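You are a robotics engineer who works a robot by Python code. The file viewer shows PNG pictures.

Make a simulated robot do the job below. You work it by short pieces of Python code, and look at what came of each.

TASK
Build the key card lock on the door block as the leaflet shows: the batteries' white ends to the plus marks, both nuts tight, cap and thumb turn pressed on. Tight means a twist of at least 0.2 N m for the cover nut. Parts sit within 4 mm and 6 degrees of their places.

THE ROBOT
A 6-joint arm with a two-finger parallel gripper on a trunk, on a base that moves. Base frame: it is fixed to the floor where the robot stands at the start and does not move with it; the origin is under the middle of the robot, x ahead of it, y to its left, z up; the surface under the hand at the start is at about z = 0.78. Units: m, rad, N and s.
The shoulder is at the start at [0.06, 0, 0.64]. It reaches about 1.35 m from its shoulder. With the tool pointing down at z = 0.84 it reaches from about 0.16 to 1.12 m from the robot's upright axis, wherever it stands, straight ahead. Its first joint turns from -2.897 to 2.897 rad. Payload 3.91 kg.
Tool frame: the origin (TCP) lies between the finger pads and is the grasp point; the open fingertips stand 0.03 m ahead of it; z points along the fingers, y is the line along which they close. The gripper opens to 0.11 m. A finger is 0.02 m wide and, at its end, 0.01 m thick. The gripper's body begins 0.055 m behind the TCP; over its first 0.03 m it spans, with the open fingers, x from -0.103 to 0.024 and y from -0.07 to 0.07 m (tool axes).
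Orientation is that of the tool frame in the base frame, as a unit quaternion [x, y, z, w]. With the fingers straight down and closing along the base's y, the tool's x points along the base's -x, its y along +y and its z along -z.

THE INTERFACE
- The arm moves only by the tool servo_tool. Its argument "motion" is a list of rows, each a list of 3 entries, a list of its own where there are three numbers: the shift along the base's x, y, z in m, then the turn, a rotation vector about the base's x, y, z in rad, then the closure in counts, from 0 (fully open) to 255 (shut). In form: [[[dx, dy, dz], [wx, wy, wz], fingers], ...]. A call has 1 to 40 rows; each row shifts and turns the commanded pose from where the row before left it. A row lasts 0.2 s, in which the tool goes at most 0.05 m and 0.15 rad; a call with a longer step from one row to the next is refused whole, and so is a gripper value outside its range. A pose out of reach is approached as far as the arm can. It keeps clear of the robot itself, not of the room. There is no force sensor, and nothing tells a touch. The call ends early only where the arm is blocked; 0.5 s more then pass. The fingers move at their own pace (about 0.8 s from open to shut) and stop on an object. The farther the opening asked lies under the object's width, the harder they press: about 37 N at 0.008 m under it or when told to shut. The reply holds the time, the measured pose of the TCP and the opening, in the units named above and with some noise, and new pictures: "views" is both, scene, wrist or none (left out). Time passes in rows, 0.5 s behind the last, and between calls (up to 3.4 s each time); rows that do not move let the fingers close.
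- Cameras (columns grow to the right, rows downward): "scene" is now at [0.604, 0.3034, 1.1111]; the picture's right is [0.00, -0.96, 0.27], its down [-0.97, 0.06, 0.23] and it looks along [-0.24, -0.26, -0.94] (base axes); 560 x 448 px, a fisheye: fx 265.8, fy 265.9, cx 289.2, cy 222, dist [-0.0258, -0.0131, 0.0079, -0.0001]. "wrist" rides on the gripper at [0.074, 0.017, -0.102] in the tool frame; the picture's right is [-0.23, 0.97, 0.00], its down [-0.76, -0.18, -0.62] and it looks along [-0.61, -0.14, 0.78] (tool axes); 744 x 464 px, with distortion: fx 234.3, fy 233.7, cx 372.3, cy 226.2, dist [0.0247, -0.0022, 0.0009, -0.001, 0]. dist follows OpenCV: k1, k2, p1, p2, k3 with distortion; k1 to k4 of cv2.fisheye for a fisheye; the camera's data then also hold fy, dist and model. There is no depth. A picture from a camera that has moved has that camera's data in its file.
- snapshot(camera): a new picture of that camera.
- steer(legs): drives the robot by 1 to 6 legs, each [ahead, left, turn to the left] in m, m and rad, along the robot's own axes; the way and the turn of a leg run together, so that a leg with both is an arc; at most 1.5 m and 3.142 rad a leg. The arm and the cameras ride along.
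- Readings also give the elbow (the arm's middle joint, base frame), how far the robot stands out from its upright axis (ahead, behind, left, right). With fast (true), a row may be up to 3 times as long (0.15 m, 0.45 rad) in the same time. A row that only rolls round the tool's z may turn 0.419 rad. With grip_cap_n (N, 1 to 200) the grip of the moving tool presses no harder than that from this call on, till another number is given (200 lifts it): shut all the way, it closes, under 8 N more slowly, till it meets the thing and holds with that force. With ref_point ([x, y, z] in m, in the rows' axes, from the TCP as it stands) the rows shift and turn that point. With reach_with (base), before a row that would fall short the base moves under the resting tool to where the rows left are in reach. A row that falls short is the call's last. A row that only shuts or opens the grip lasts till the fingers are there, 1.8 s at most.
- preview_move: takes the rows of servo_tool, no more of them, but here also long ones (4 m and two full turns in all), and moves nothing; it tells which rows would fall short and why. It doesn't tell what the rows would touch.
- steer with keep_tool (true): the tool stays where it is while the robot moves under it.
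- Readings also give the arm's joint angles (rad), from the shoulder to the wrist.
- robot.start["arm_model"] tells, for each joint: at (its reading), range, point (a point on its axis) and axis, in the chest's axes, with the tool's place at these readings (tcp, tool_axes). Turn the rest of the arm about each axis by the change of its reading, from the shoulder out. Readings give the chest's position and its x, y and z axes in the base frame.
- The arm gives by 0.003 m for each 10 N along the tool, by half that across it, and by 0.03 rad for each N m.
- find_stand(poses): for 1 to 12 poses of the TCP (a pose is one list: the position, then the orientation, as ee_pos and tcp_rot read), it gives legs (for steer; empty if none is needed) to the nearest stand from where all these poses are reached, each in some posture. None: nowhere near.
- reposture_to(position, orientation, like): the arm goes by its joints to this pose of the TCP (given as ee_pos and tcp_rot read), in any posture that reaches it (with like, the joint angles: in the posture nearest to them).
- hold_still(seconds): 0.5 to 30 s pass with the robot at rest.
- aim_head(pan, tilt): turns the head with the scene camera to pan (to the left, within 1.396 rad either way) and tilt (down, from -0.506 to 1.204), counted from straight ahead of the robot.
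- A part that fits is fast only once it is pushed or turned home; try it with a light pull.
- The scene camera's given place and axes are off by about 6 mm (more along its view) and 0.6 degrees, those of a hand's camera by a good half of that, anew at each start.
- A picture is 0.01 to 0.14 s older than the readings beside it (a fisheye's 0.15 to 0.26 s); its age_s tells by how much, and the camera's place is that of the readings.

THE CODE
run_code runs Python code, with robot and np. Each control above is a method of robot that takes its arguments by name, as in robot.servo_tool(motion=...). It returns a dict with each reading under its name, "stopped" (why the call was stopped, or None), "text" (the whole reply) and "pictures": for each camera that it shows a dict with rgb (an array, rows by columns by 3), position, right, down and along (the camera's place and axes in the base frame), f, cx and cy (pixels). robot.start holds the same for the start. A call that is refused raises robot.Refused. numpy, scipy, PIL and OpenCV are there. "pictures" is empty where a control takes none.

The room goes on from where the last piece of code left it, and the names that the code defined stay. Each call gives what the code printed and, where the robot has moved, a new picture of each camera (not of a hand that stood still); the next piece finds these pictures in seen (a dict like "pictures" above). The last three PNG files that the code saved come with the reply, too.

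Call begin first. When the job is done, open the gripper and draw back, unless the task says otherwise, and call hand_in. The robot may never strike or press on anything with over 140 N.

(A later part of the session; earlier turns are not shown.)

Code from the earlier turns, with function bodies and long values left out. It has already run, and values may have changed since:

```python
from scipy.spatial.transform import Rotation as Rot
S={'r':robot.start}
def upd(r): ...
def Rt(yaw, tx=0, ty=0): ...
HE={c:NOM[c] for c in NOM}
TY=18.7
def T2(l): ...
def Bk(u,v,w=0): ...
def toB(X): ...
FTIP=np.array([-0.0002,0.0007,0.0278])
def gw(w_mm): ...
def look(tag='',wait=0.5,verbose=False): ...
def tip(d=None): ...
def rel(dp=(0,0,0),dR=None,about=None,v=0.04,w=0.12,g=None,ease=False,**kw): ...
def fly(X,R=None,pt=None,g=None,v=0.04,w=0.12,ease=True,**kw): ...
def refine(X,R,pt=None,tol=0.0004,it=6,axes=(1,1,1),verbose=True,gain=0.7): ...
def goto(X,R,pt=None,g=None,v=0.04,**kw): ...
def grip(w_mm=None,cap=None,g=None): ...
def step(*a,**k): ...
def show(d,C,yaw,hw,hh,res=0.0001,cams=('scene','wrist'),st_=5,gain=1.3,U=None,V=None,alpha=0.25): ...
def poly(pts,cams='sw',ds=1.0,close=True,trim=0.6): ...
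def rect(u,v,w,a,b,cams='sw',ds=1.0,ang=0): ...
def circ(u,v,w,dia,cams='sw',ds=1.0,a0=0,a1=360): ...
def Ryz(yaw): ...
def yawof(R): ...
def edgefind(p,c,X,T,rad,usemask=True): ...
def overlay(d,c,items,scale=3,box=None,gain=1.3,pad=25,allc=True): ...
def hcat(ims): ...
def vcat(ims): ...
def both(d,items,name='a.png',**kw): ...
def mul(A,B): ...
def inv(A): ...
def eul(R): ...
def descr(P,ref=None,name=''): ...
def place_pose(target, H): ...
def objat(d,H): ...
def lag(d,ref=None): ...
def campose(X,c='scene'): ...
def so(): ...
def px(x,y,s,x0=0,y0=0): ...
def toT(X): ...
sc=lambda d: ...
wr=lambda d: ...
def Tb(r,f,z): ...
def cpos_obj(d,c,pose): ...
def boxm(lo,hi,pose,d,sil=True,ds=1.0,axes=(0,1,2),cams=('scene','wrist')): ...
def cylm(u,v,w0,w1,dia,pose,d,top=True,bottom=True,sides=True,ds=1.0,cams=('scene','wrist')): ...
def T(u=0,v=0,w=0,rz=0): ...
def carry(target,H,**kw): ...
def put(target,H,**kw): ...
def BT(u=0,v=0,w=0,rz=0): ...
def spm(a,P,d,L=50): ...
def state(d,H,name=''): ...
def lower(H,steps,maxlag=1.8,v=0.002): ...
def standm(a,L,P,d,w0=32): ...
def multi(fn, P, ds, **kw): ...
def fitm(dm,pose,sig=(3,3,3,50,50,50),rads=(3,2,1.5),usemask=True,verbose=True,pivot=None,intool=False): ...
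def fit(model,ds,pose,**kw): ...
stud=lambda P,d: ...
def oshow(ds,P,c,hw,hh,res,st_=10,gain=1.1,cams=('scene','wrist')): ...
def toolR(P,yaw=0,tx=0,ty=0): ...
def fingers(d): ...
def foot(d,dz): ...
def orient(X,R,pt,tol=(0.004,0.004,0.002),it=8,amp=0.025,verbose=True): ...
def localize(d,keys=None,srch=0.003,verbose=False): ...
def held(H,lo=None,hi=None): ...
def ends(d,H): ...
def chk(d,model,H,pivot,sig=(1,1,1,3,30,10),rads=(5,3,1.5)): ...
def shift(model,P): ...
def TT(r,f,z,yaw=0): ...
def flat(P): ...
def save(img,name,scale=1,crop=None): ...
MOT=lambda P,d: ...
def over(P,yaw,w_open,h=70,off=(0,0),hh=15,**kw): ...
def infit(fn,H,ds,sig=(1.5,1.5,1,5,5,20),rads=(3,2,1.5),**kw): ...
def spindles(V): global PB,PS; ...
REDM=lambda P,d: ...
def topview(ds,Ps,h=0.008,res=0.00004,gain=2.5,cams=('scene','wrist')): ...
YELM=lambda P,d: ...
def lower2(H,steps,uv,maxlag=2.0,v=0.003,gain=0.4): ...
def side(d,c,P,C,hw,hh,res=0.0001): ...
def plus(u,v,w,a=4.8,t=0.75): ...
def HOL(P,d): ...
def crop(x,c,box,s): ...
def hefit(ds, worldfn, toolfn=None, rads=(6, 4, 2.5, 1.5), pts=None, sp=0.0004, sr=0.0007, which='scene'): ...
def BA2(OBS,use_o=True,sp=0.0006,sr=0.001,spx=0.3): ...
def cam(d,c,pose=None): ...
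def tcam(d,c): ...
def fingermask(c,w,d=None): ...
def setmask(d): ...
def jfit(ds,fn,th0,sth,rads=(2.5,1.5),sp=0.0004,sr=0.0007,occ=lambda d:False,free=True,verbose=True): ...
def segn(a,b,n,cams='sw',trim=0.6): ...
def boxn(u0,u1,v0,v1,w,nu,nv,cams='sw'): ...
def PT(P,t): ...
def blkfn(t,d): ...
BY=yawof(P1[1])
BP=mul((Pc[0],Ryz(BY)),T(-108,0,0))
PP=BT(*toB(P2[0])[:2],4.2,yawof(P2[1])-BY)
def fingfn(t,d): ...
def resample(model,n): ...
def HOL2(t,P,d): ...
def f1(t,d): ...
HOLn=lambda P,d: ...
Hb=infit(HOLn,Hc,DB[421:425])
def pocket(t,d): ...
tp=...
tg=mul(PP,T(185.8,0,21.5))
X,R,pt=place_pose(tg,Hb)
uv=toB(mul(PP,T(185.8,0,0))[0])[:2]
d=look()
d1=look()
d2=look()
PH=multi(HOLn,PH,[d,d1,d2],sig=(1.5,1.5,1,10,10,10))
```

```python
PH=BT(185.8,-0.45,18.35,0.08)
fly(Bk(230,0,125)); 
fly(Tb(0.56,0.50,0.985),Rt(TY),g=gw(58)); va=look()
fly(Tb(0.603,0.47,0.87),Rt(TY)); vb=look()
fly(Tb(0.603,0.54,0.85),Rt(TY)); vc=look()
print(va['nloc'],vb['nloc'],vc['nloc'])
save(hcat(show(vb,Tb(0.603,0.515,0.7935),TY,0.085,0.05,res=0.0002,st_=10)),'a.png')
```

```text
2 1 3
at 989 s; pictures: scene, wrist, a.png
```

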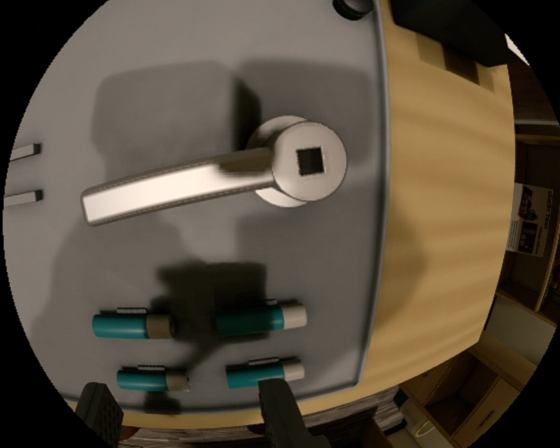

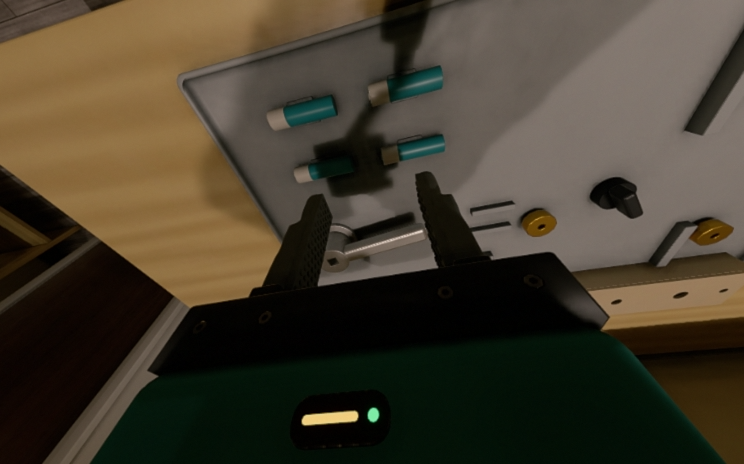

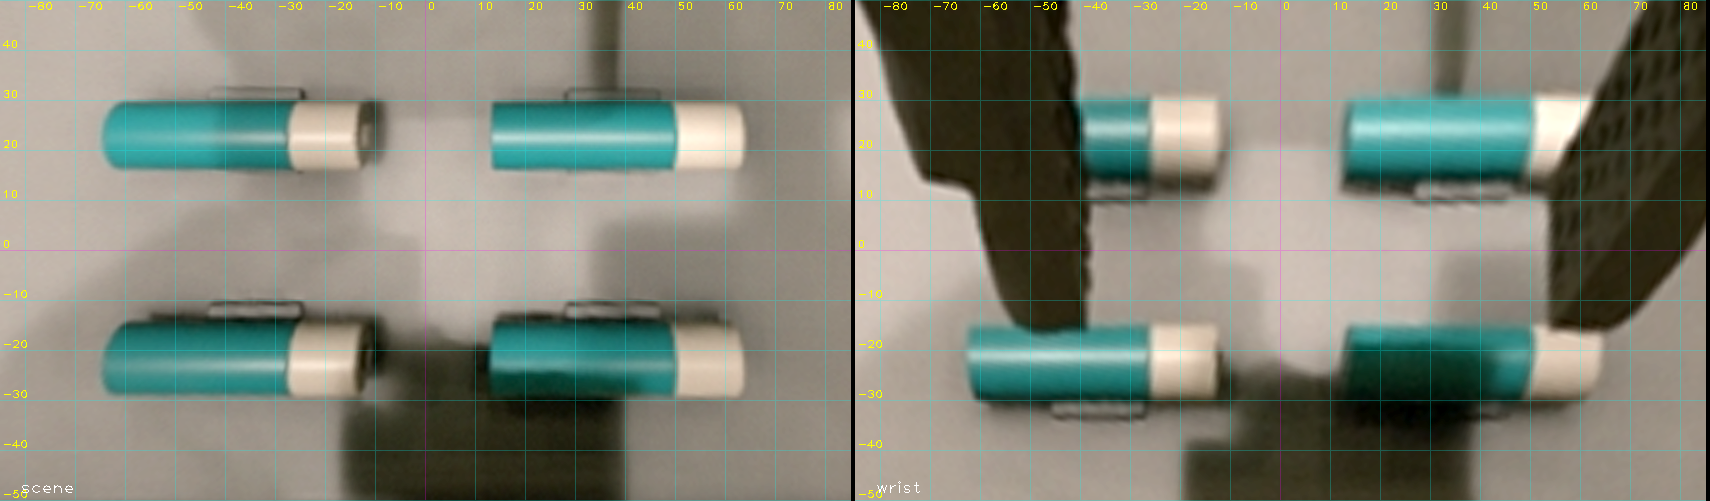

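```python
def arcx(u,r,a0,a1,n,cams):
    a=np.radians(np.linspace(a0,a1,n)); return [dict(P=np.c_[np.full(n,u),r*np.cos(a),r*np.sin(a)]/1000,T=np.c_[np.zeros(n),-np.sin(a),np.cos(a)],cams=cams)]
BD=dict(L=49.,D=14.,W=11.5)
def BATM(P,d,L=None,D=None,W=None,top=False):
    L=L or BD['L']; D=D or BD['D']; W=W or BD['W']; m=[]; r=D/2
    for c in HE:
        e=cpos_obj(d,c,P); a=np.degrees(np.arctan2(e[2],e[1])); h=np.degrees(np.arccos(7/np.hypot(e[1],e[2])))
        for s in(-1,1):
            y,z=r*np.cos(np.radians(a+s*h)),r*np.sin(np.radians(a+s*h)); m+=segn((-L/2,y,z),(L/2,y,z),36,c[0],1)
            m+=arcx(s*L/2,r,a-h*0.9,a+h*0.9,14,c[0])
        m+=arcx(W,r,a-h*0.8,a+h*0.8,14,c[0])
    return m
BAT=[TT(r_,f_,0.7935,TY) for r_,f_ in((0.5645,0.538),(0.6405,0.538),(0.5645,0.4925),(0.6405,0.4925))]
print(yawof(BAT[0][1]))
d=goto(mul(BAT[0],T(0,0,22))[0],Rt(TY),it=1); vd=d
save(hcat([crop(vd,'scene',(60,270,340,448),3.2),crop(vd,'wrist',(280,100,480,250),4)]),'b.png')
```

```text
37.4
it 1 err mm [-0.6   1.05 -0.56] mrad [ 7.1 -0.1  3.4] cmd-meas [ 1.3 -2.2  0.9] nloc 1 w 0.0574
at 992 s; pictures: scene, wrist, b.png
```

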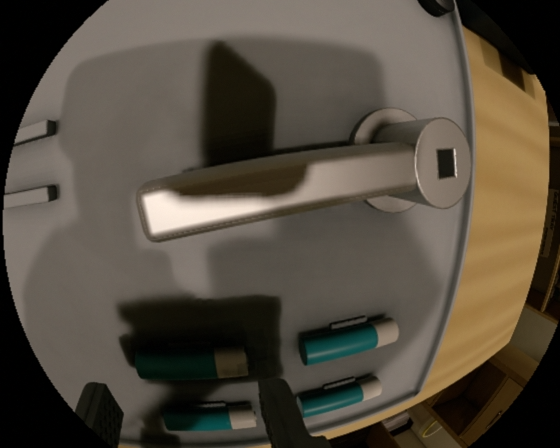

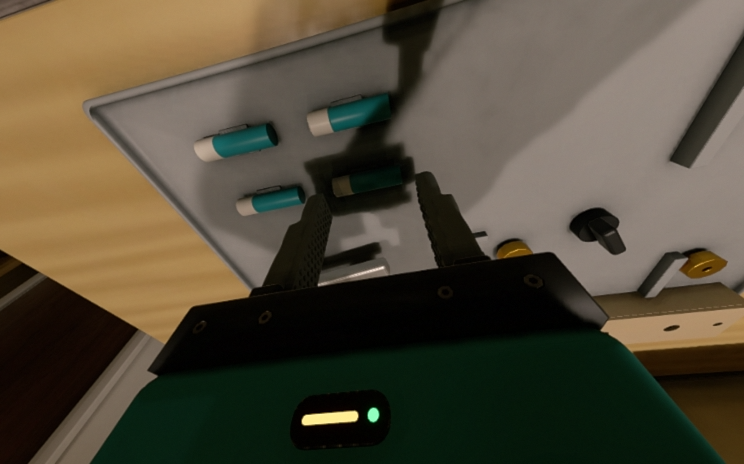

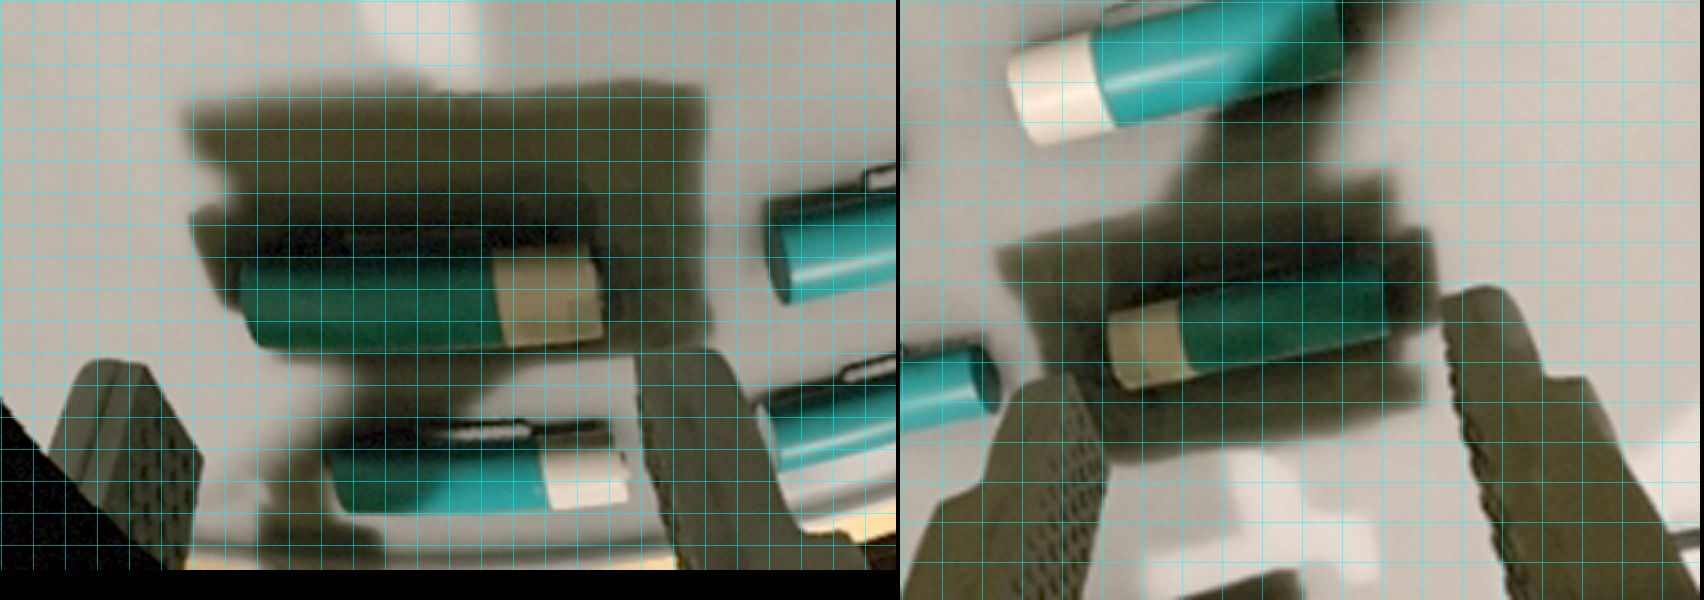

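```python
BAT=[TT(r_,f_,0.7935,0) for r_,f_ in((0.5645,0.538),(0.6405,0.538),(0.5645,0.4925),(0.6405,0.4925))]
def fb(t,d):
    out=[]
    for i,P in enumerate(BAT):
        Q=PT(P,[t[4+3*i],t[5+3*i],t[3],0,0,t[6+3*i]]); out.append((BATM(P,d,t[0],t[1],t[2]),Q))
    return out
tb=jfit([va,vb,vc,vd],fb,[49,14,11.5,0]+[0]*12,[1,0.5,1,2]+[2,2,10]*4,rads=(3,2,1.2))
BD.update(L=tb[0],D=tb[1],W=tb[2]); BAT=[q for m,q in fb(tb,vd)]
for P in BAT: print(toT(P[0]),yawof(P[1]))
save(hcat([overlay(x,c,[(BATM(P,x),P,(255,0,255)) for P in BAT],scale=None,allc=False) for x,c in((vb,'scene'),(vd,'wrist'))]),'a.png')
```

```text
n 3099 med 0.183 inl 0.92 
 th [48.63 13.95 11.45 -1.49  1.87  0.08 -0.2   0.63 -0.05 -2.22  1.74  0.64
 -2.14  0.51  0.54 -4.19] 
 sd [0.04 0.03 0.03 0.2  0.2  0.2  1.91 0.2  0.2  2.07 0.2  0.2  1.88 0.2
 0.2  1.82]
 pose dev rms [0.32 0.16 0.09 0.19 0.06 0.42]
[0.5664 0.5381 0.792 ] 18.68828725491365
[0.6411 0.538  0.792 ] 18.572896205939955
[0.5662 0.4931 0.792 ] 18.577466683153176
[0.641 0.493 0.792] 18.459793227334707
at 992 s; pictures: a.png
```

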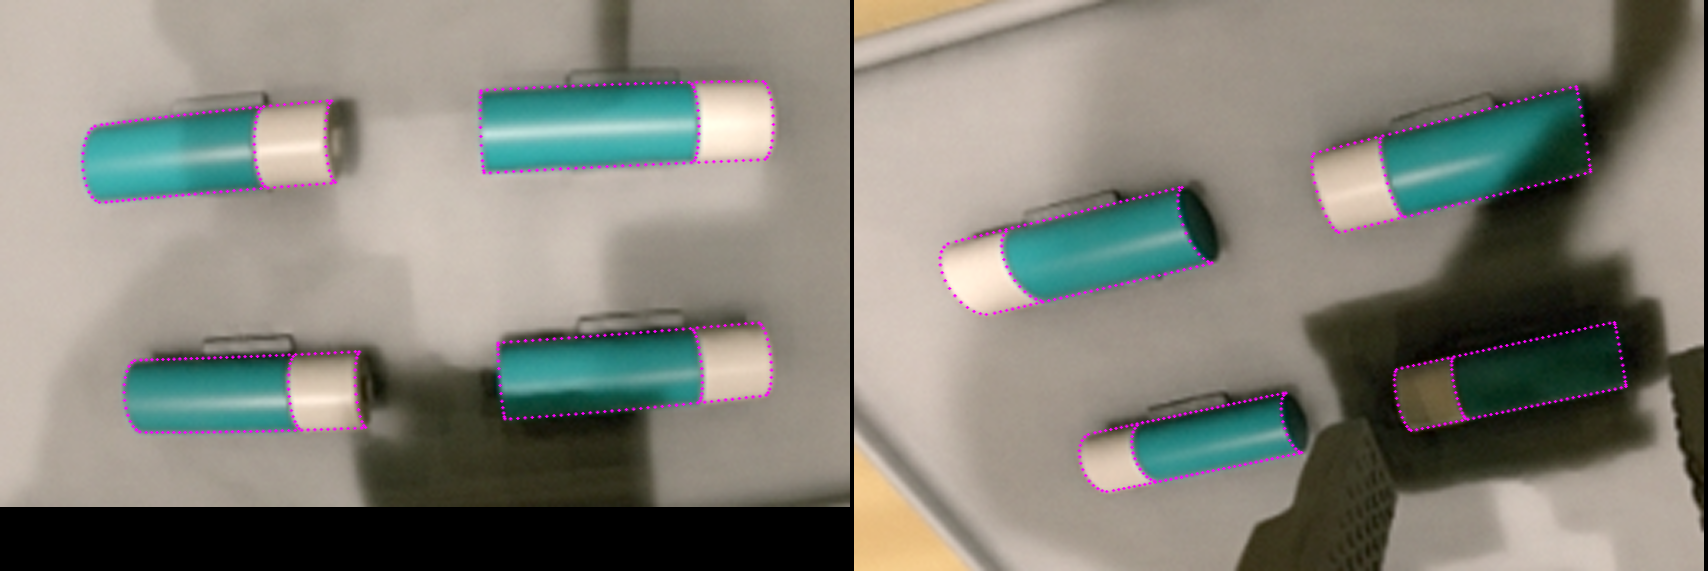

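```python
def relfit(P,d,fn,sig=(1.5,1.5,1,0.1,0.1,10),rads=(3,2,1.2),verbose=False):
    return multi(fn,P,[d],sig=sig,rads=rads,verbose=verbose)
def batpick(i):
    P=BAT[i]; R=toolR(P,0)
    d=goto(mul(P,T(0.3,0,14))[0],R,it=1,v=0.01,g=gw(58))
    Q=relfit(P,d,BATM); descr(Q,P,'seen'); 
    if np.linalg.norm(Q[0]-P[0])>0.002: return None,d
    d=goto(mul(Q,T(0.3,0,3.0))[0],R,it=4,v=0.004,tol=0.0004,axes=(0.6,0.6,1))
    Q=relfit(Q,d,BATM); print('tip in battery frame',(mul(inv(Q),(tip(d),Q[1]))[0]*1000).round(2))
    w=grip(g=255,cap=15); d=look(); Q=relfit(Q,d,BATM,sig=(2,1,0.5,0.1,10,30)); H=mul(inv(d['pose']),Q); print('w',w)
    rel([0,0,0.025],v=0.008); d=look(); H=infit(BATM,H,[d],sig=(1,1,1,0.1,20,20),rads=(3,2,1.2)); print('H',((H[0]-FTIP)*1000).round(2),d['r']['grip_width'])
    return H,d
Hbt,d=batpick(0)
both(d,[(BATM(objat(d,Hbt),d),objat(d,Hbt),(255,0,255))],allc=False)
```

```text
it 1 err mm [-0.27  0.76 -0.45] mrad [ 6.5 -0.6  4. ] cmd-meas [ 1.3 -1.8  1.1] nloc 1 w 0.0574
seen pos mm [-0.08 -0.05  0.11] rot mrad [-0. -0. -6.]
it 3 err mm [-0.3   0.57  0.2 ] mrad [7.  0.2 4.6] cmd-meas [ 1.2 -2.7  0.7] nloc 1 w 0.0574
tip in battery frame [-0.59 -0.12  3.2 ]
w 0.0495
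fit n 175 med 0.2 inl 0.95 dx [-0.01 -0.4  -0.24  0.    4.15  9.64] sd [0.08 0.05 0.06 0.1  4.08 3.55]
in-hand change pos mm [-0.01 -0.4  -0.24] rot mrad [0.  4.2 9.6]
H [0.8  0.45 2.83] 0.0495
at 1003 s; pictures: scene, wrist, a.png
```

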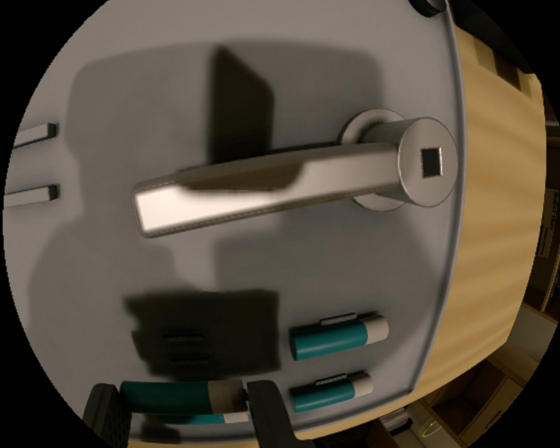

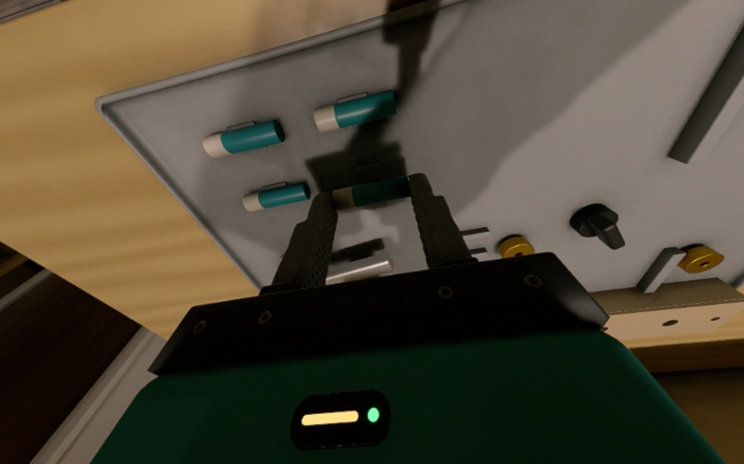

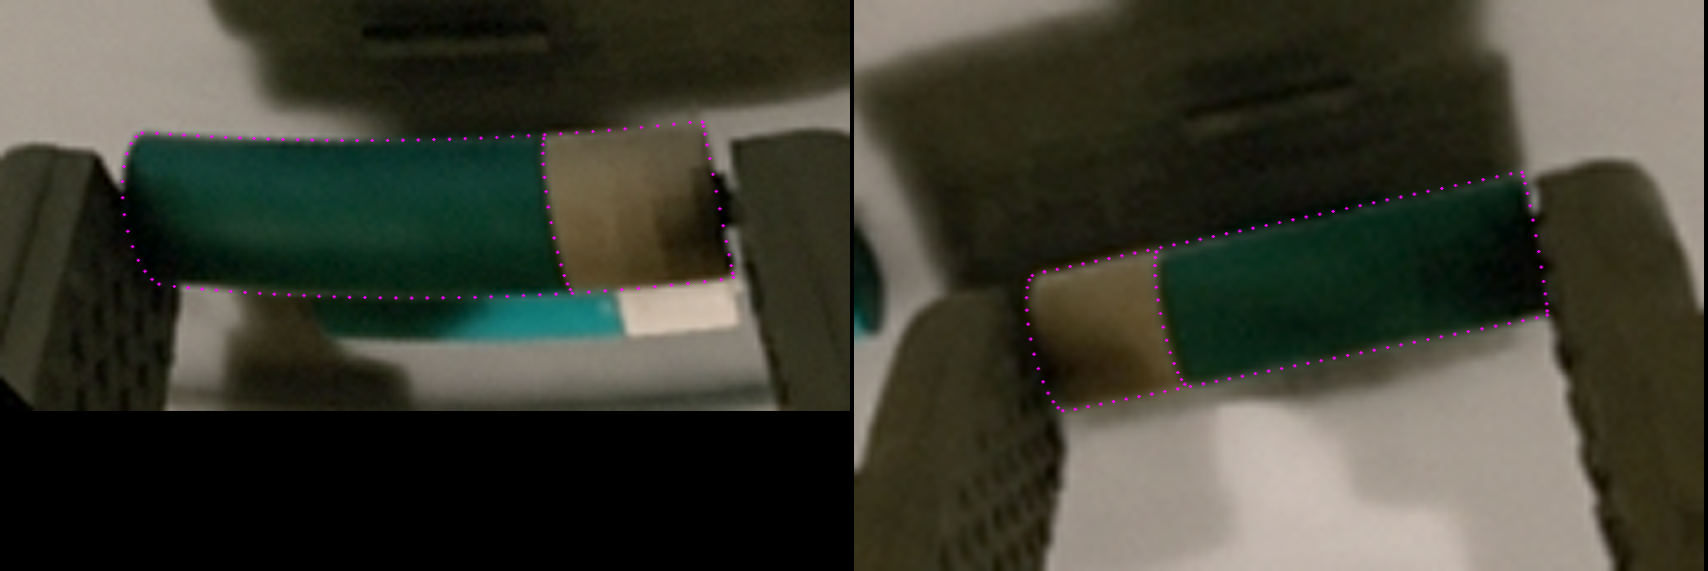

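```python
upd(robot.hold_still(seconds=6)); d=look(); H2=infit(BATM,Hbt,[d],sig=(1,1,1,0.1,20,20),rads=(3,2,1.2)); print(d['r']['grip_width'])
def bay(su,sv,h=0): return mul(PH,T(su*26.75-0.7,sv*9,-11.07+7+h))
def batcarry(H,su,sv):
    held(H,(-26,-8,-8),(26,8,8))
    fly(tip(S['d'])*[1,1,0]+[0,0,0.95])
    carry(bay(su,sv,70),H,v=0.04); carry(bay(su,sv,25),H,v=0.03)
    d=put(bay(su,sv,14),H,it=1,v=0.008); H=infit(BATM,H,[d],sig=(1,1,1,0.1,20,20),rads=(3,2,1.2)); print('H',((H[0]-FTIP)*1000).round(2),d['r']['grip_width'])
    return H,d
if np.linalg.norm(H2[0]-Hbt[0])<0.0003:
    Hbt,d=batcarry(H2,-1,1); state(d,Hbt)
    both(d,[(BATM(objat(d,Hbt),d),objat(d,Hbt),(255,0,255)),(HOLn(PH,d),PH,(0,255,0))],allc=False)
```

```text
fit n 173 med 0.2 inl 0.95 dx [-0.02 -0.01 -0.01  0.    0.58  0.97] sd [0.08 0.05 0.06 0.1  4.1  3.55]
in-hand change pos mm [-0.02 -0.01 -0.01] rot mrad [0.  0.6 1. ]
0.0495
it 1 err mm [-0.23  0.33 -0.49] mrad [7.2 0.4 3.6] cmd-meas [ 1.3 -2.1  1.4] nloc -1 w 0.0495
fit n 176 med 0.26 inl 0.89 dx [ -0.01   0.13  -0.33  -0.    -8.08 -10.87] sd [0.08 0.06 0.07 0.1  4.95 4.3 ]
in-hand change pos mm [-0.01  0.13 -0.33] rot mrad [ -0.   -8.1 -10.9]
H [0.68 0.48 3.17] 0.0495
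 obj [157.96   8.47  27.46] rot [ 0.7 -0.9 -5.8] lag [2.5 1.  1.4] [-0.8 -7.2 -3.6] w 0.0495
at 1023 s; pictures: scene, wrist, a.png
```

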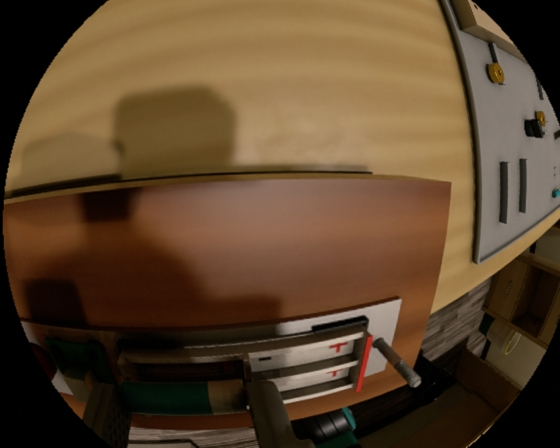

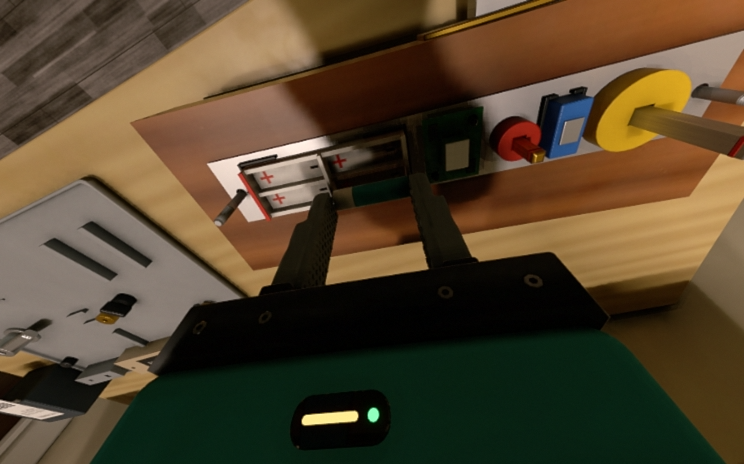

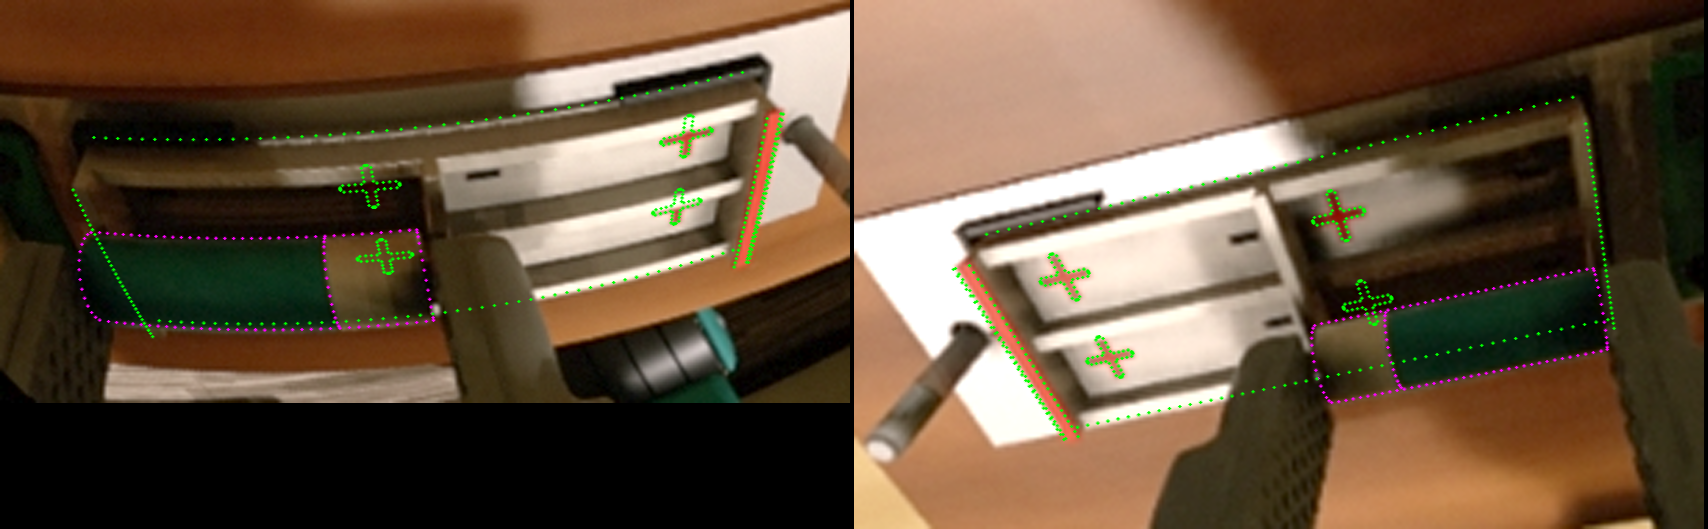

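```python
RB=(Ryz(0).inv()*Rt(0)).inv()   # battery frame in the tool frame when square to the fingers
def batput(H,su,sv,hrel):
    H=(H[0],RB); tg=bay(su,sv,13); X,R,pt=place_pose(tg,H)
    d=put(tg,H,it=5,v=0.004,tol=0.0003,axes=(0.6,1,0.3)); q,l=state(d,H)
    w0=toB(bay(su,sv,hrel)[0]); n=int(np.ceil((q[2]-w0[2])/1.6))
    d=lower2(H,[(q[2]-w0[2])/n]*n,w0[:2],maxlag=1.5,v=0.002)
    H2=infit(BATM,H,[d],sig=(1,1,1,0.1,20,20),rads=(3,2,1.2)); print('above seat',(toB(objat(d,H2)[0])-toB(bay(su,sv)[0])).round(2),'tip',toB(tip(d)).round(1))
    return H,d
Hbt,d=batput(Hbt,-1,1,2.2)
both(d,[(BATM(objat(d,Hbt),d),objat(d,Hbt),(255,0,255)),(HOLn(PH,d),PH,(0,255,0))],allc=False)
```

```text
it 2 err mm [-0.07  0.11 -0.57] mrad [ 2.1 -1.4  5. ] cmd-meas [ 1.2 -2.2  1.1] nloc -1 w 0.0495
 obj [158.22   8.46  26.71] rot [1.7 1.9 6.4] lag [2.4 0.8 1.1] [-1.7 -1.9 -5. ] w 0.0495
 obj [157.82   8.44  25.49] rot [1.8 1.8 6.4] lag [2.9 0.8 0.8] [-1.8 -1.8 -5. ] w 0.0495
 obj [158.52   7.45  24.27] rot [1.5 2.  6.4] lag [2.4 1.9 0.6] [-1.5 -2.  -5. ] w 0.0495
 obj [158.06   8.44  23.05] rot [1.9 1.7 6.3] lag [2.8 1.3 0.3] [-1.9 -1.7 -4.9] w 0.0495
 obj [157.67   8.44  20.85] rot [1.4 1.8 6.4] lag [3.3 1.3 1.1] [-1.4 -1.8 -5. ] w 0.0495
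 obj [158.37   8.44  19.73] rot [1.7 2.1 6.4] lag [2.8 1.4 0.7] [-1.7 -2.1 -5. ] w 0.0495
 obj [158.3    9.23  18.66] rot [0.5 2.2 6.7] lag [2.9 0.6 0.4] [-0.5 -2.2 -5.3] w 0.0495
 obj [158.48   9.22  18.16] rot [1.7 3.1 6.5] lag [ 2.7  0.3 -0.6] [-1.7 -3.1 -5.1] w 0.0495
fit n 135 med 0.18 inl 0.9 dx [-0.01  0.11 -0.13  0.   -6.52 -9.88] sd [0.08 0.07 0.07 0.1  5.56 5.13]
in-hand change pos mm [-0.01  0.11 -0.13] rot mrad [ 0.  -6.5 -9.9]
above seat [0.13 0.82 3.75] tip [159.    9.9  21.3]
at 1033 s; pictures: scene, wrist, a.png
```

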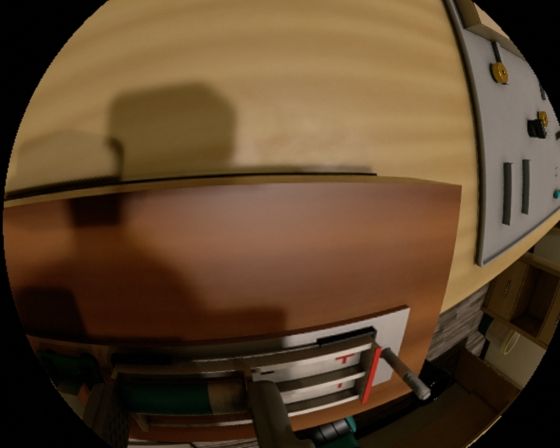

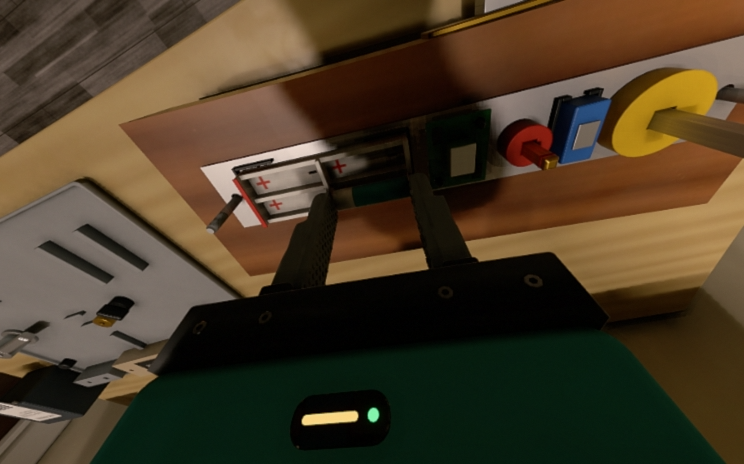

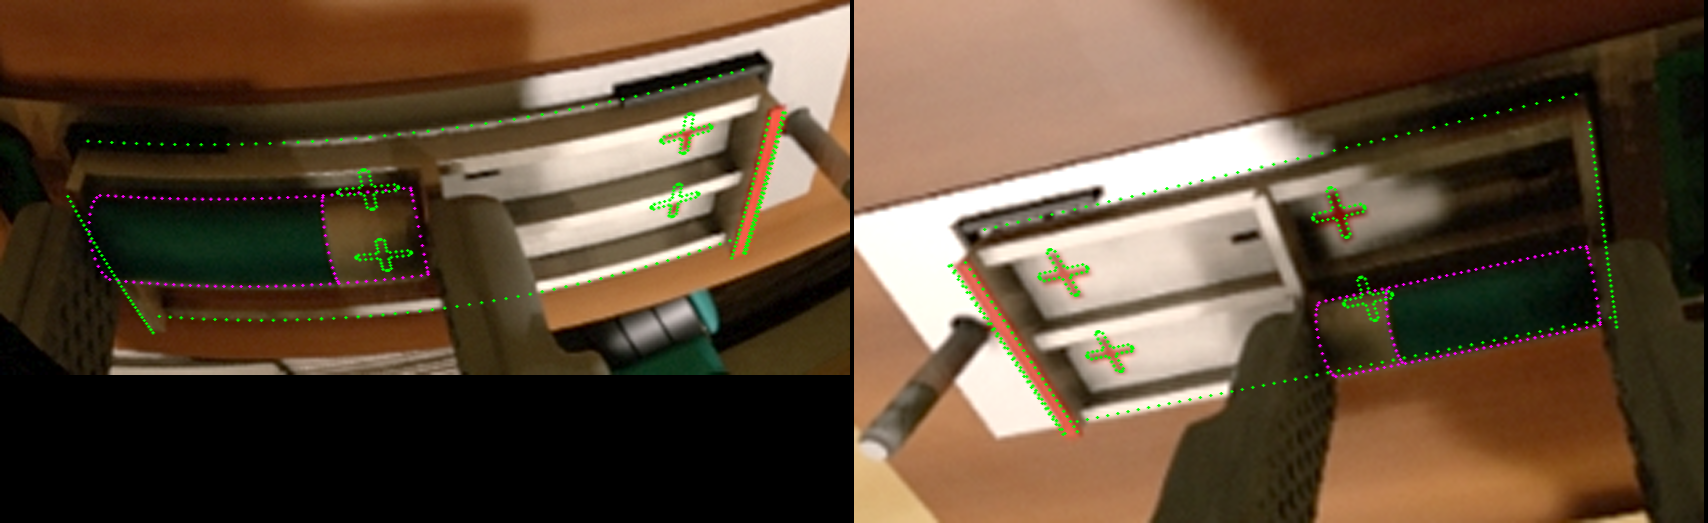

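```python
d=lower2(Hbt,[0.8],toB(bay(-1,1)[0])[:2],maxlag=1.5,v=0.002)
H2=infit(BATM,Hbt,[d],sig=(1,1,1,0.1,20,20),rads=(3,2,1.2)); print('above seat',(toB(objat(d,H2)[0])-toB(bay(-1,1)[0])).round(2),'tip',toB(tip(d)).round(1))
save(hcat([crop(d,'scene',(70,330,320,448),3.6),crop(d,'wrist',(290,120,460,240),5)]),'a.png')
```

```text
obj [158.69   9.21  17.95] rot [1.9 3.4 6.4] lag [ 2.5  0.  -1.2] [-1.9 -3.4 -5. ] w 0.0495
fit n 141 med 0.21 inl 0.93 dx [-0.01  0.1  -0.13  0.   -6.65 -8.81] sd [0.08 0.07 0.07 0.1  5.5  5.  ]
in-hand change pos mm [-0.01  0.1  -0.13] rot mrad [ 0.  -6.6 -8.8]
above seat [0.34 0.8  3.53] tip [159.2   9.9  21.1]
at 1034 s; pictures: scene, wrist, a.png
```

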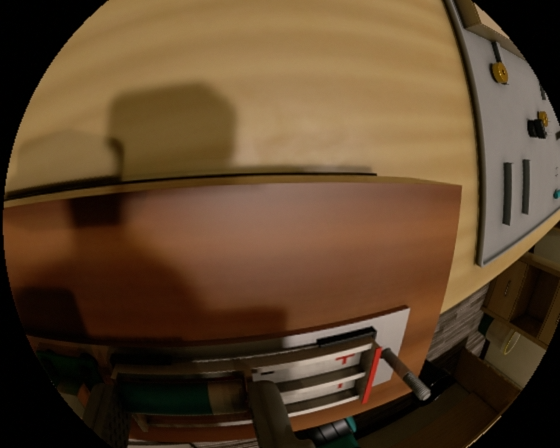

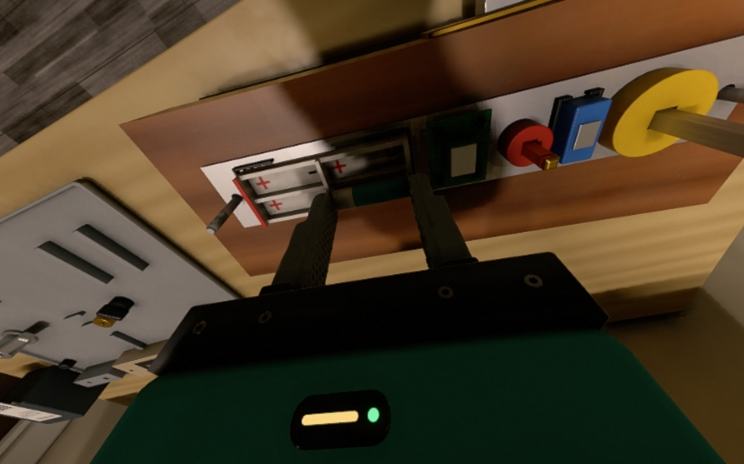

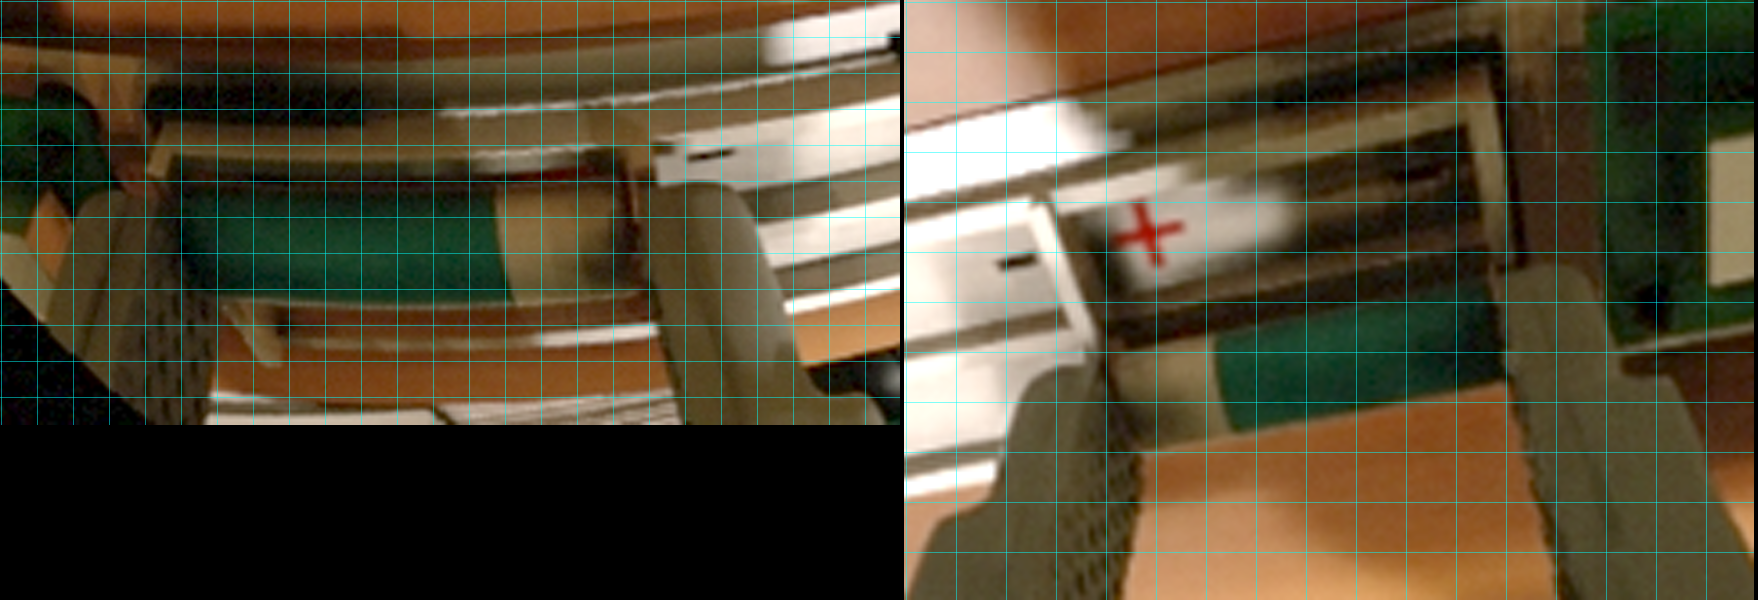

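```python
rel([0,0,0.002],v=0.002); d=look(); state(d,Hbt); grip(53.5); held(None); d0=look()
rel([0,0,0.02],v=0.01); d1=look(); rel([0,0,0.03],v=0.02); d2=look()
Q=multi(BATM,bay(-1,1,1),[d0,d1,d2],sig=(1,1,3,0.1,20,20),rads=(5,3,1.5)); descr(Q,bay(-1,1),'battery vs seat')
save(vcat([hcat([overlay(x,c,[(BATM(Q,x),Q,(255,0,255)),(HOLn(PH,x),PH,(0,255,0))],scale=None,allc=False) for c in HE]) for x in (d0,d2)]),'a.png')
```

```text
obj [158.59   9.2   17.91] rot [1.6 2.1 6.3] lag [2.6 0.  0.8] [-1.6 -2.1 -4.9] w 0.0495
fit n 586 med 0.32 inl 0.83 dx [  0.24   0.7    2.68  -0.   -11.28  -3.07] sd [0.05 0.04 0.05 0.1  3.64 2.88]
battery vs seat pos mm [0.24 0.7  3.68] rot mrad [ -0.  -11.3  -3.1]
at 1039 s; pictures: scene, wrist, a.png
```

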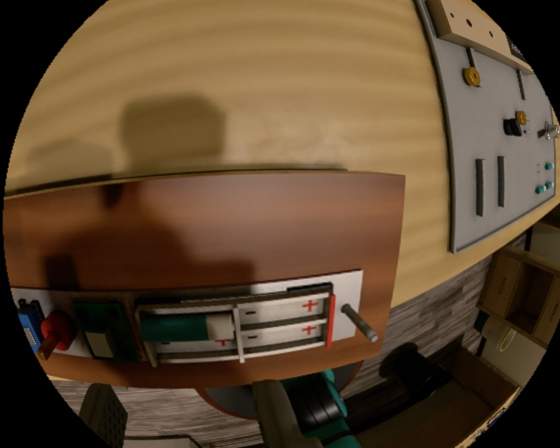

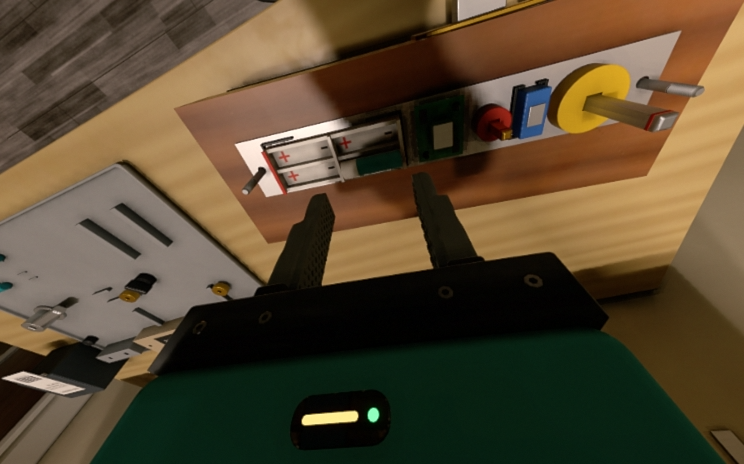

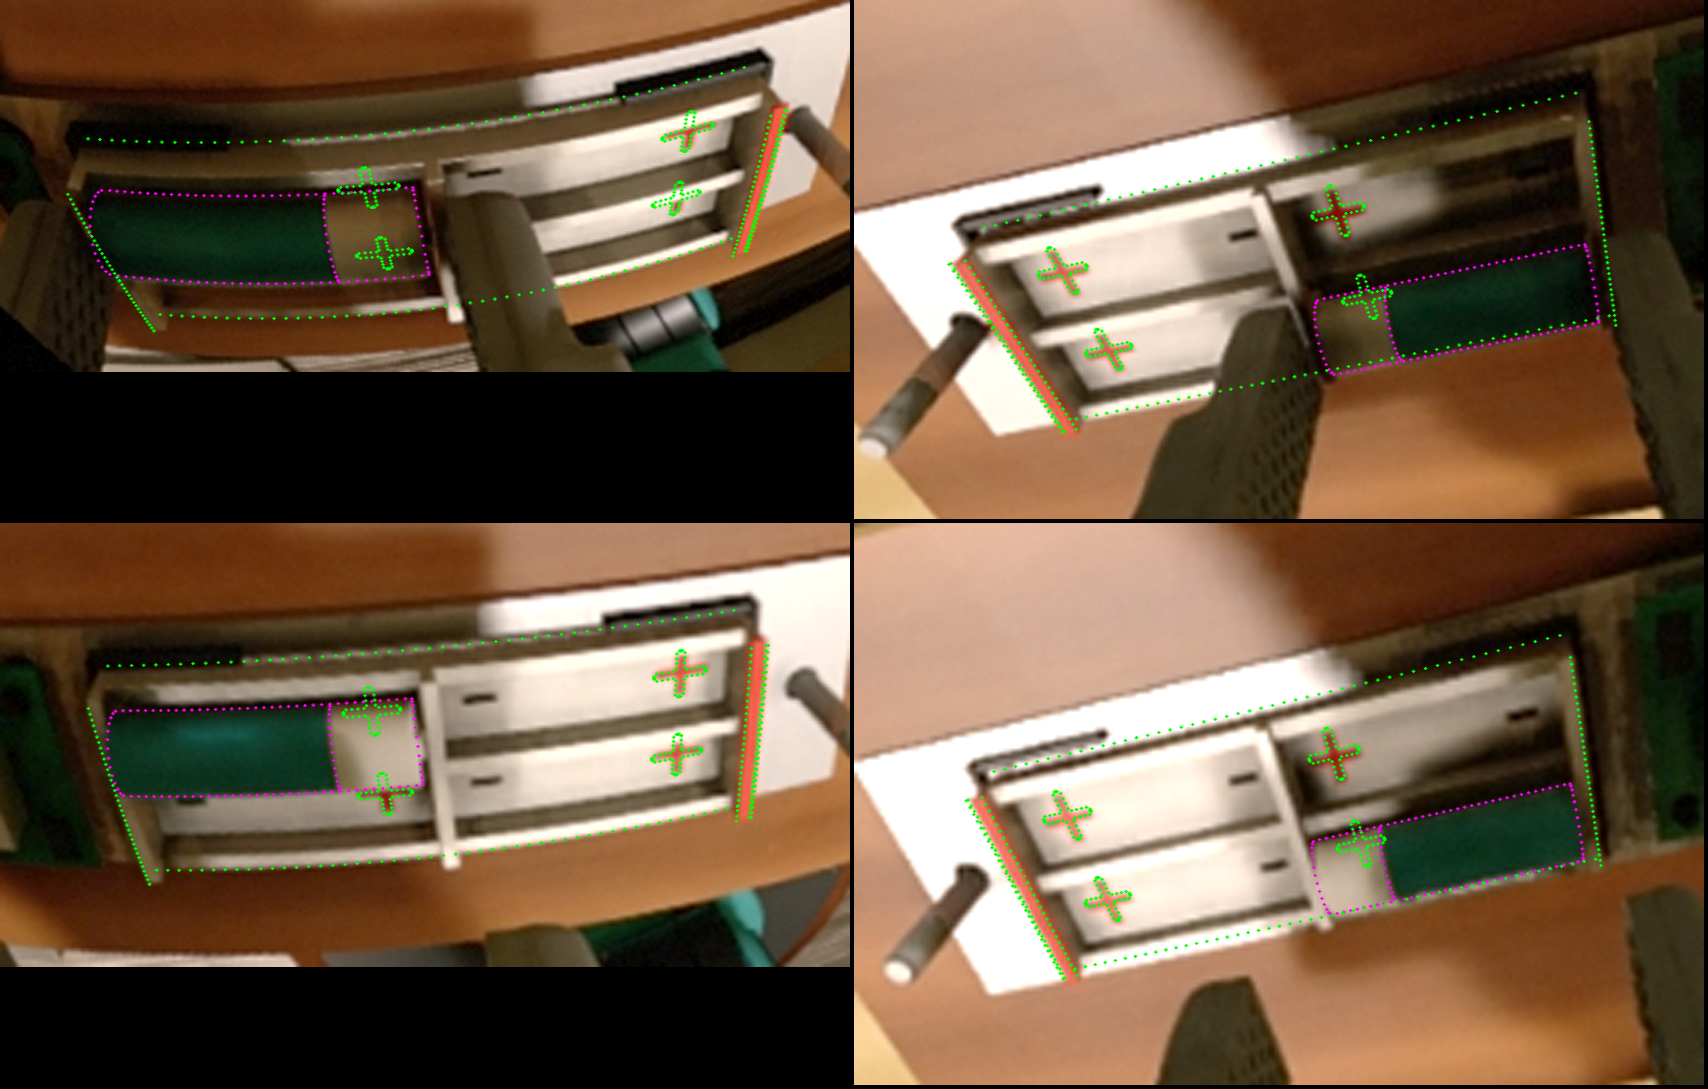

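```python
def press(steps,uv=None,maxlag=8,v=0.0015,name=''):
    d=S['d']; l0=lag(d)[0][2]; tot=0
    for s in steps:
        rel([0,0,-s/1000],v=v); tot+=s; d=look(); l=lag(d); print(name,'tip',toB(tip(d)).round(2),'lag',l[0].round(1),l[1].round(0))
        if l0-l[0][2]>maxlag: break
    return d,l0-l[0][2]
grip(g=255,cap=15)
d=goto(mul(Q,T(0.7,0,7+4))[0],Rt(BY),it=2,v=0.015)
d,lg_=press([2,1.5,1.5,1.5,1.5,1.5,1.5,1.5,1.5],maxlag=6)
```

```text
it 2 err mm [-0.53  0.04 -0.62] mrad [ 2.5 -0.4  6.3] cmd-meas [ 1.  -2.   0.9] nloc -1 w 0.0003
 tip [159.34   8.67  26.84] lag [1.9 0.7 0.4] [-0. -3. -6.]
 tip [159.01   7.69  25.74] lag [ 2.2  1.6 -0. ] [-1. -2. -6.]
 tip [158.92   7.69  25.49] lag [ 2.3  1.6 -1.3] [-1. -1. -6.]
 tip [158.84   7.68  25.09] lag [ 2.4  1.6 -2.4] [-1. -2. -6.]
 tip [158.66   7.71  22.15] lag [ 2.5  1.6 -0.9] [-1. -2. -6.]
 tip [158.79   8.89  21.21] lag [ 2.4  0.4 -1.5] [-2. -4. -6.]
 tip [158.77   9.12  21.09] lag [ 2.4  0.2 -2.9] [-2. -5. -6.]
 tip [158.87   8.72  20.87] lag [ 2.3  0.6 -4.1] [-4. -5. -7.]
 tip [158.87   8.52  20.86] lag [ 2.3  0.8 -5.6] [-2. -7. -7.]
at 1056 s; pictures: scene, wrist
```

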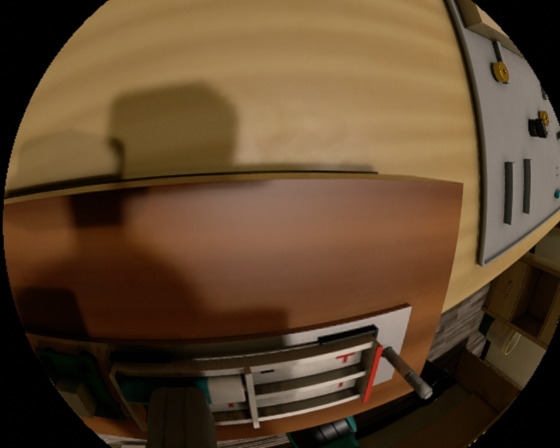

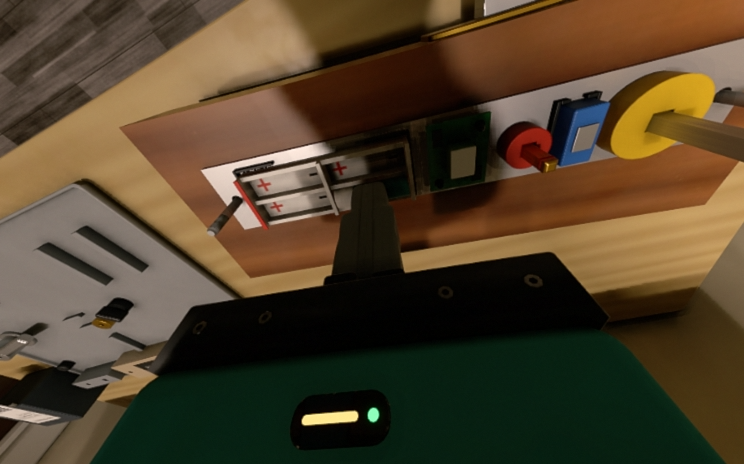

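```python
rel([0,0,0.008],v=0.004); rel([0,0,0.03],v=0.02,g=gw(58)); d1=look(); rel([0,0,0.03],v=0.02); d2=look()
Q=multi(BATM,bay(-1,1,0),[d1,d2],sig=(1,1,3,0.1,20,20),rads=(4,3,1.5)); descr(Q,bay(-1,1),'battery vs seat')
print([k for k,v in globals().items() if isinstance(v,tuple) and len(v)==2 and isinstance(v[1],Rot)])
fly(Bk(90,-10,95),Rt(BY)); d3=look()
fly(Bk(60,35,100),Rt(BY)); d4=look()
save(vcat([side(d4,'wrist',PP,(60,-20,8),0.09,0.025,res=0.0001),side(d3,'scene',PP,(60,20,8),0.09,0.025,res=0.0001)]),'a.png')
```

```text
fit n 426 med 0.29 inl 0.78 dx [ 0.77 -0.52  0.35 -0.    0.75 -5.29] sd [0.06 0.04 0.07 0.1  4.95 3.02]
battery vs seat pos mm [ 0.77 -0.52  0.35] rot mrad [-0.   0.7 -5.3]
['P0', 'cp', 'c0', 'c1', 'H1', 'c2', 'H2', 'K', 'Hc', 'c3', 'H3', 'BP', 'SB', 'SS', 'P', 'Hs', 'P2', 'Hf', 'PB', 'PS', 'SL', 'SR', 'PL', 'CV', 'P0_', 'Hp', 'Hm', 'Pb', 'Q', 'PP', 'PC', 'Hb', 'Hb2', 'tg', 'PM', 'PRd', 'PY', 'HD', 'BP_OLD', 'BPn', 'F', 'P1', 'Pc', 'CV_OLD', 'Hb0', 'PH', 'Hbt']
at 1064 s; pictures: scene, wrist, a.png
```

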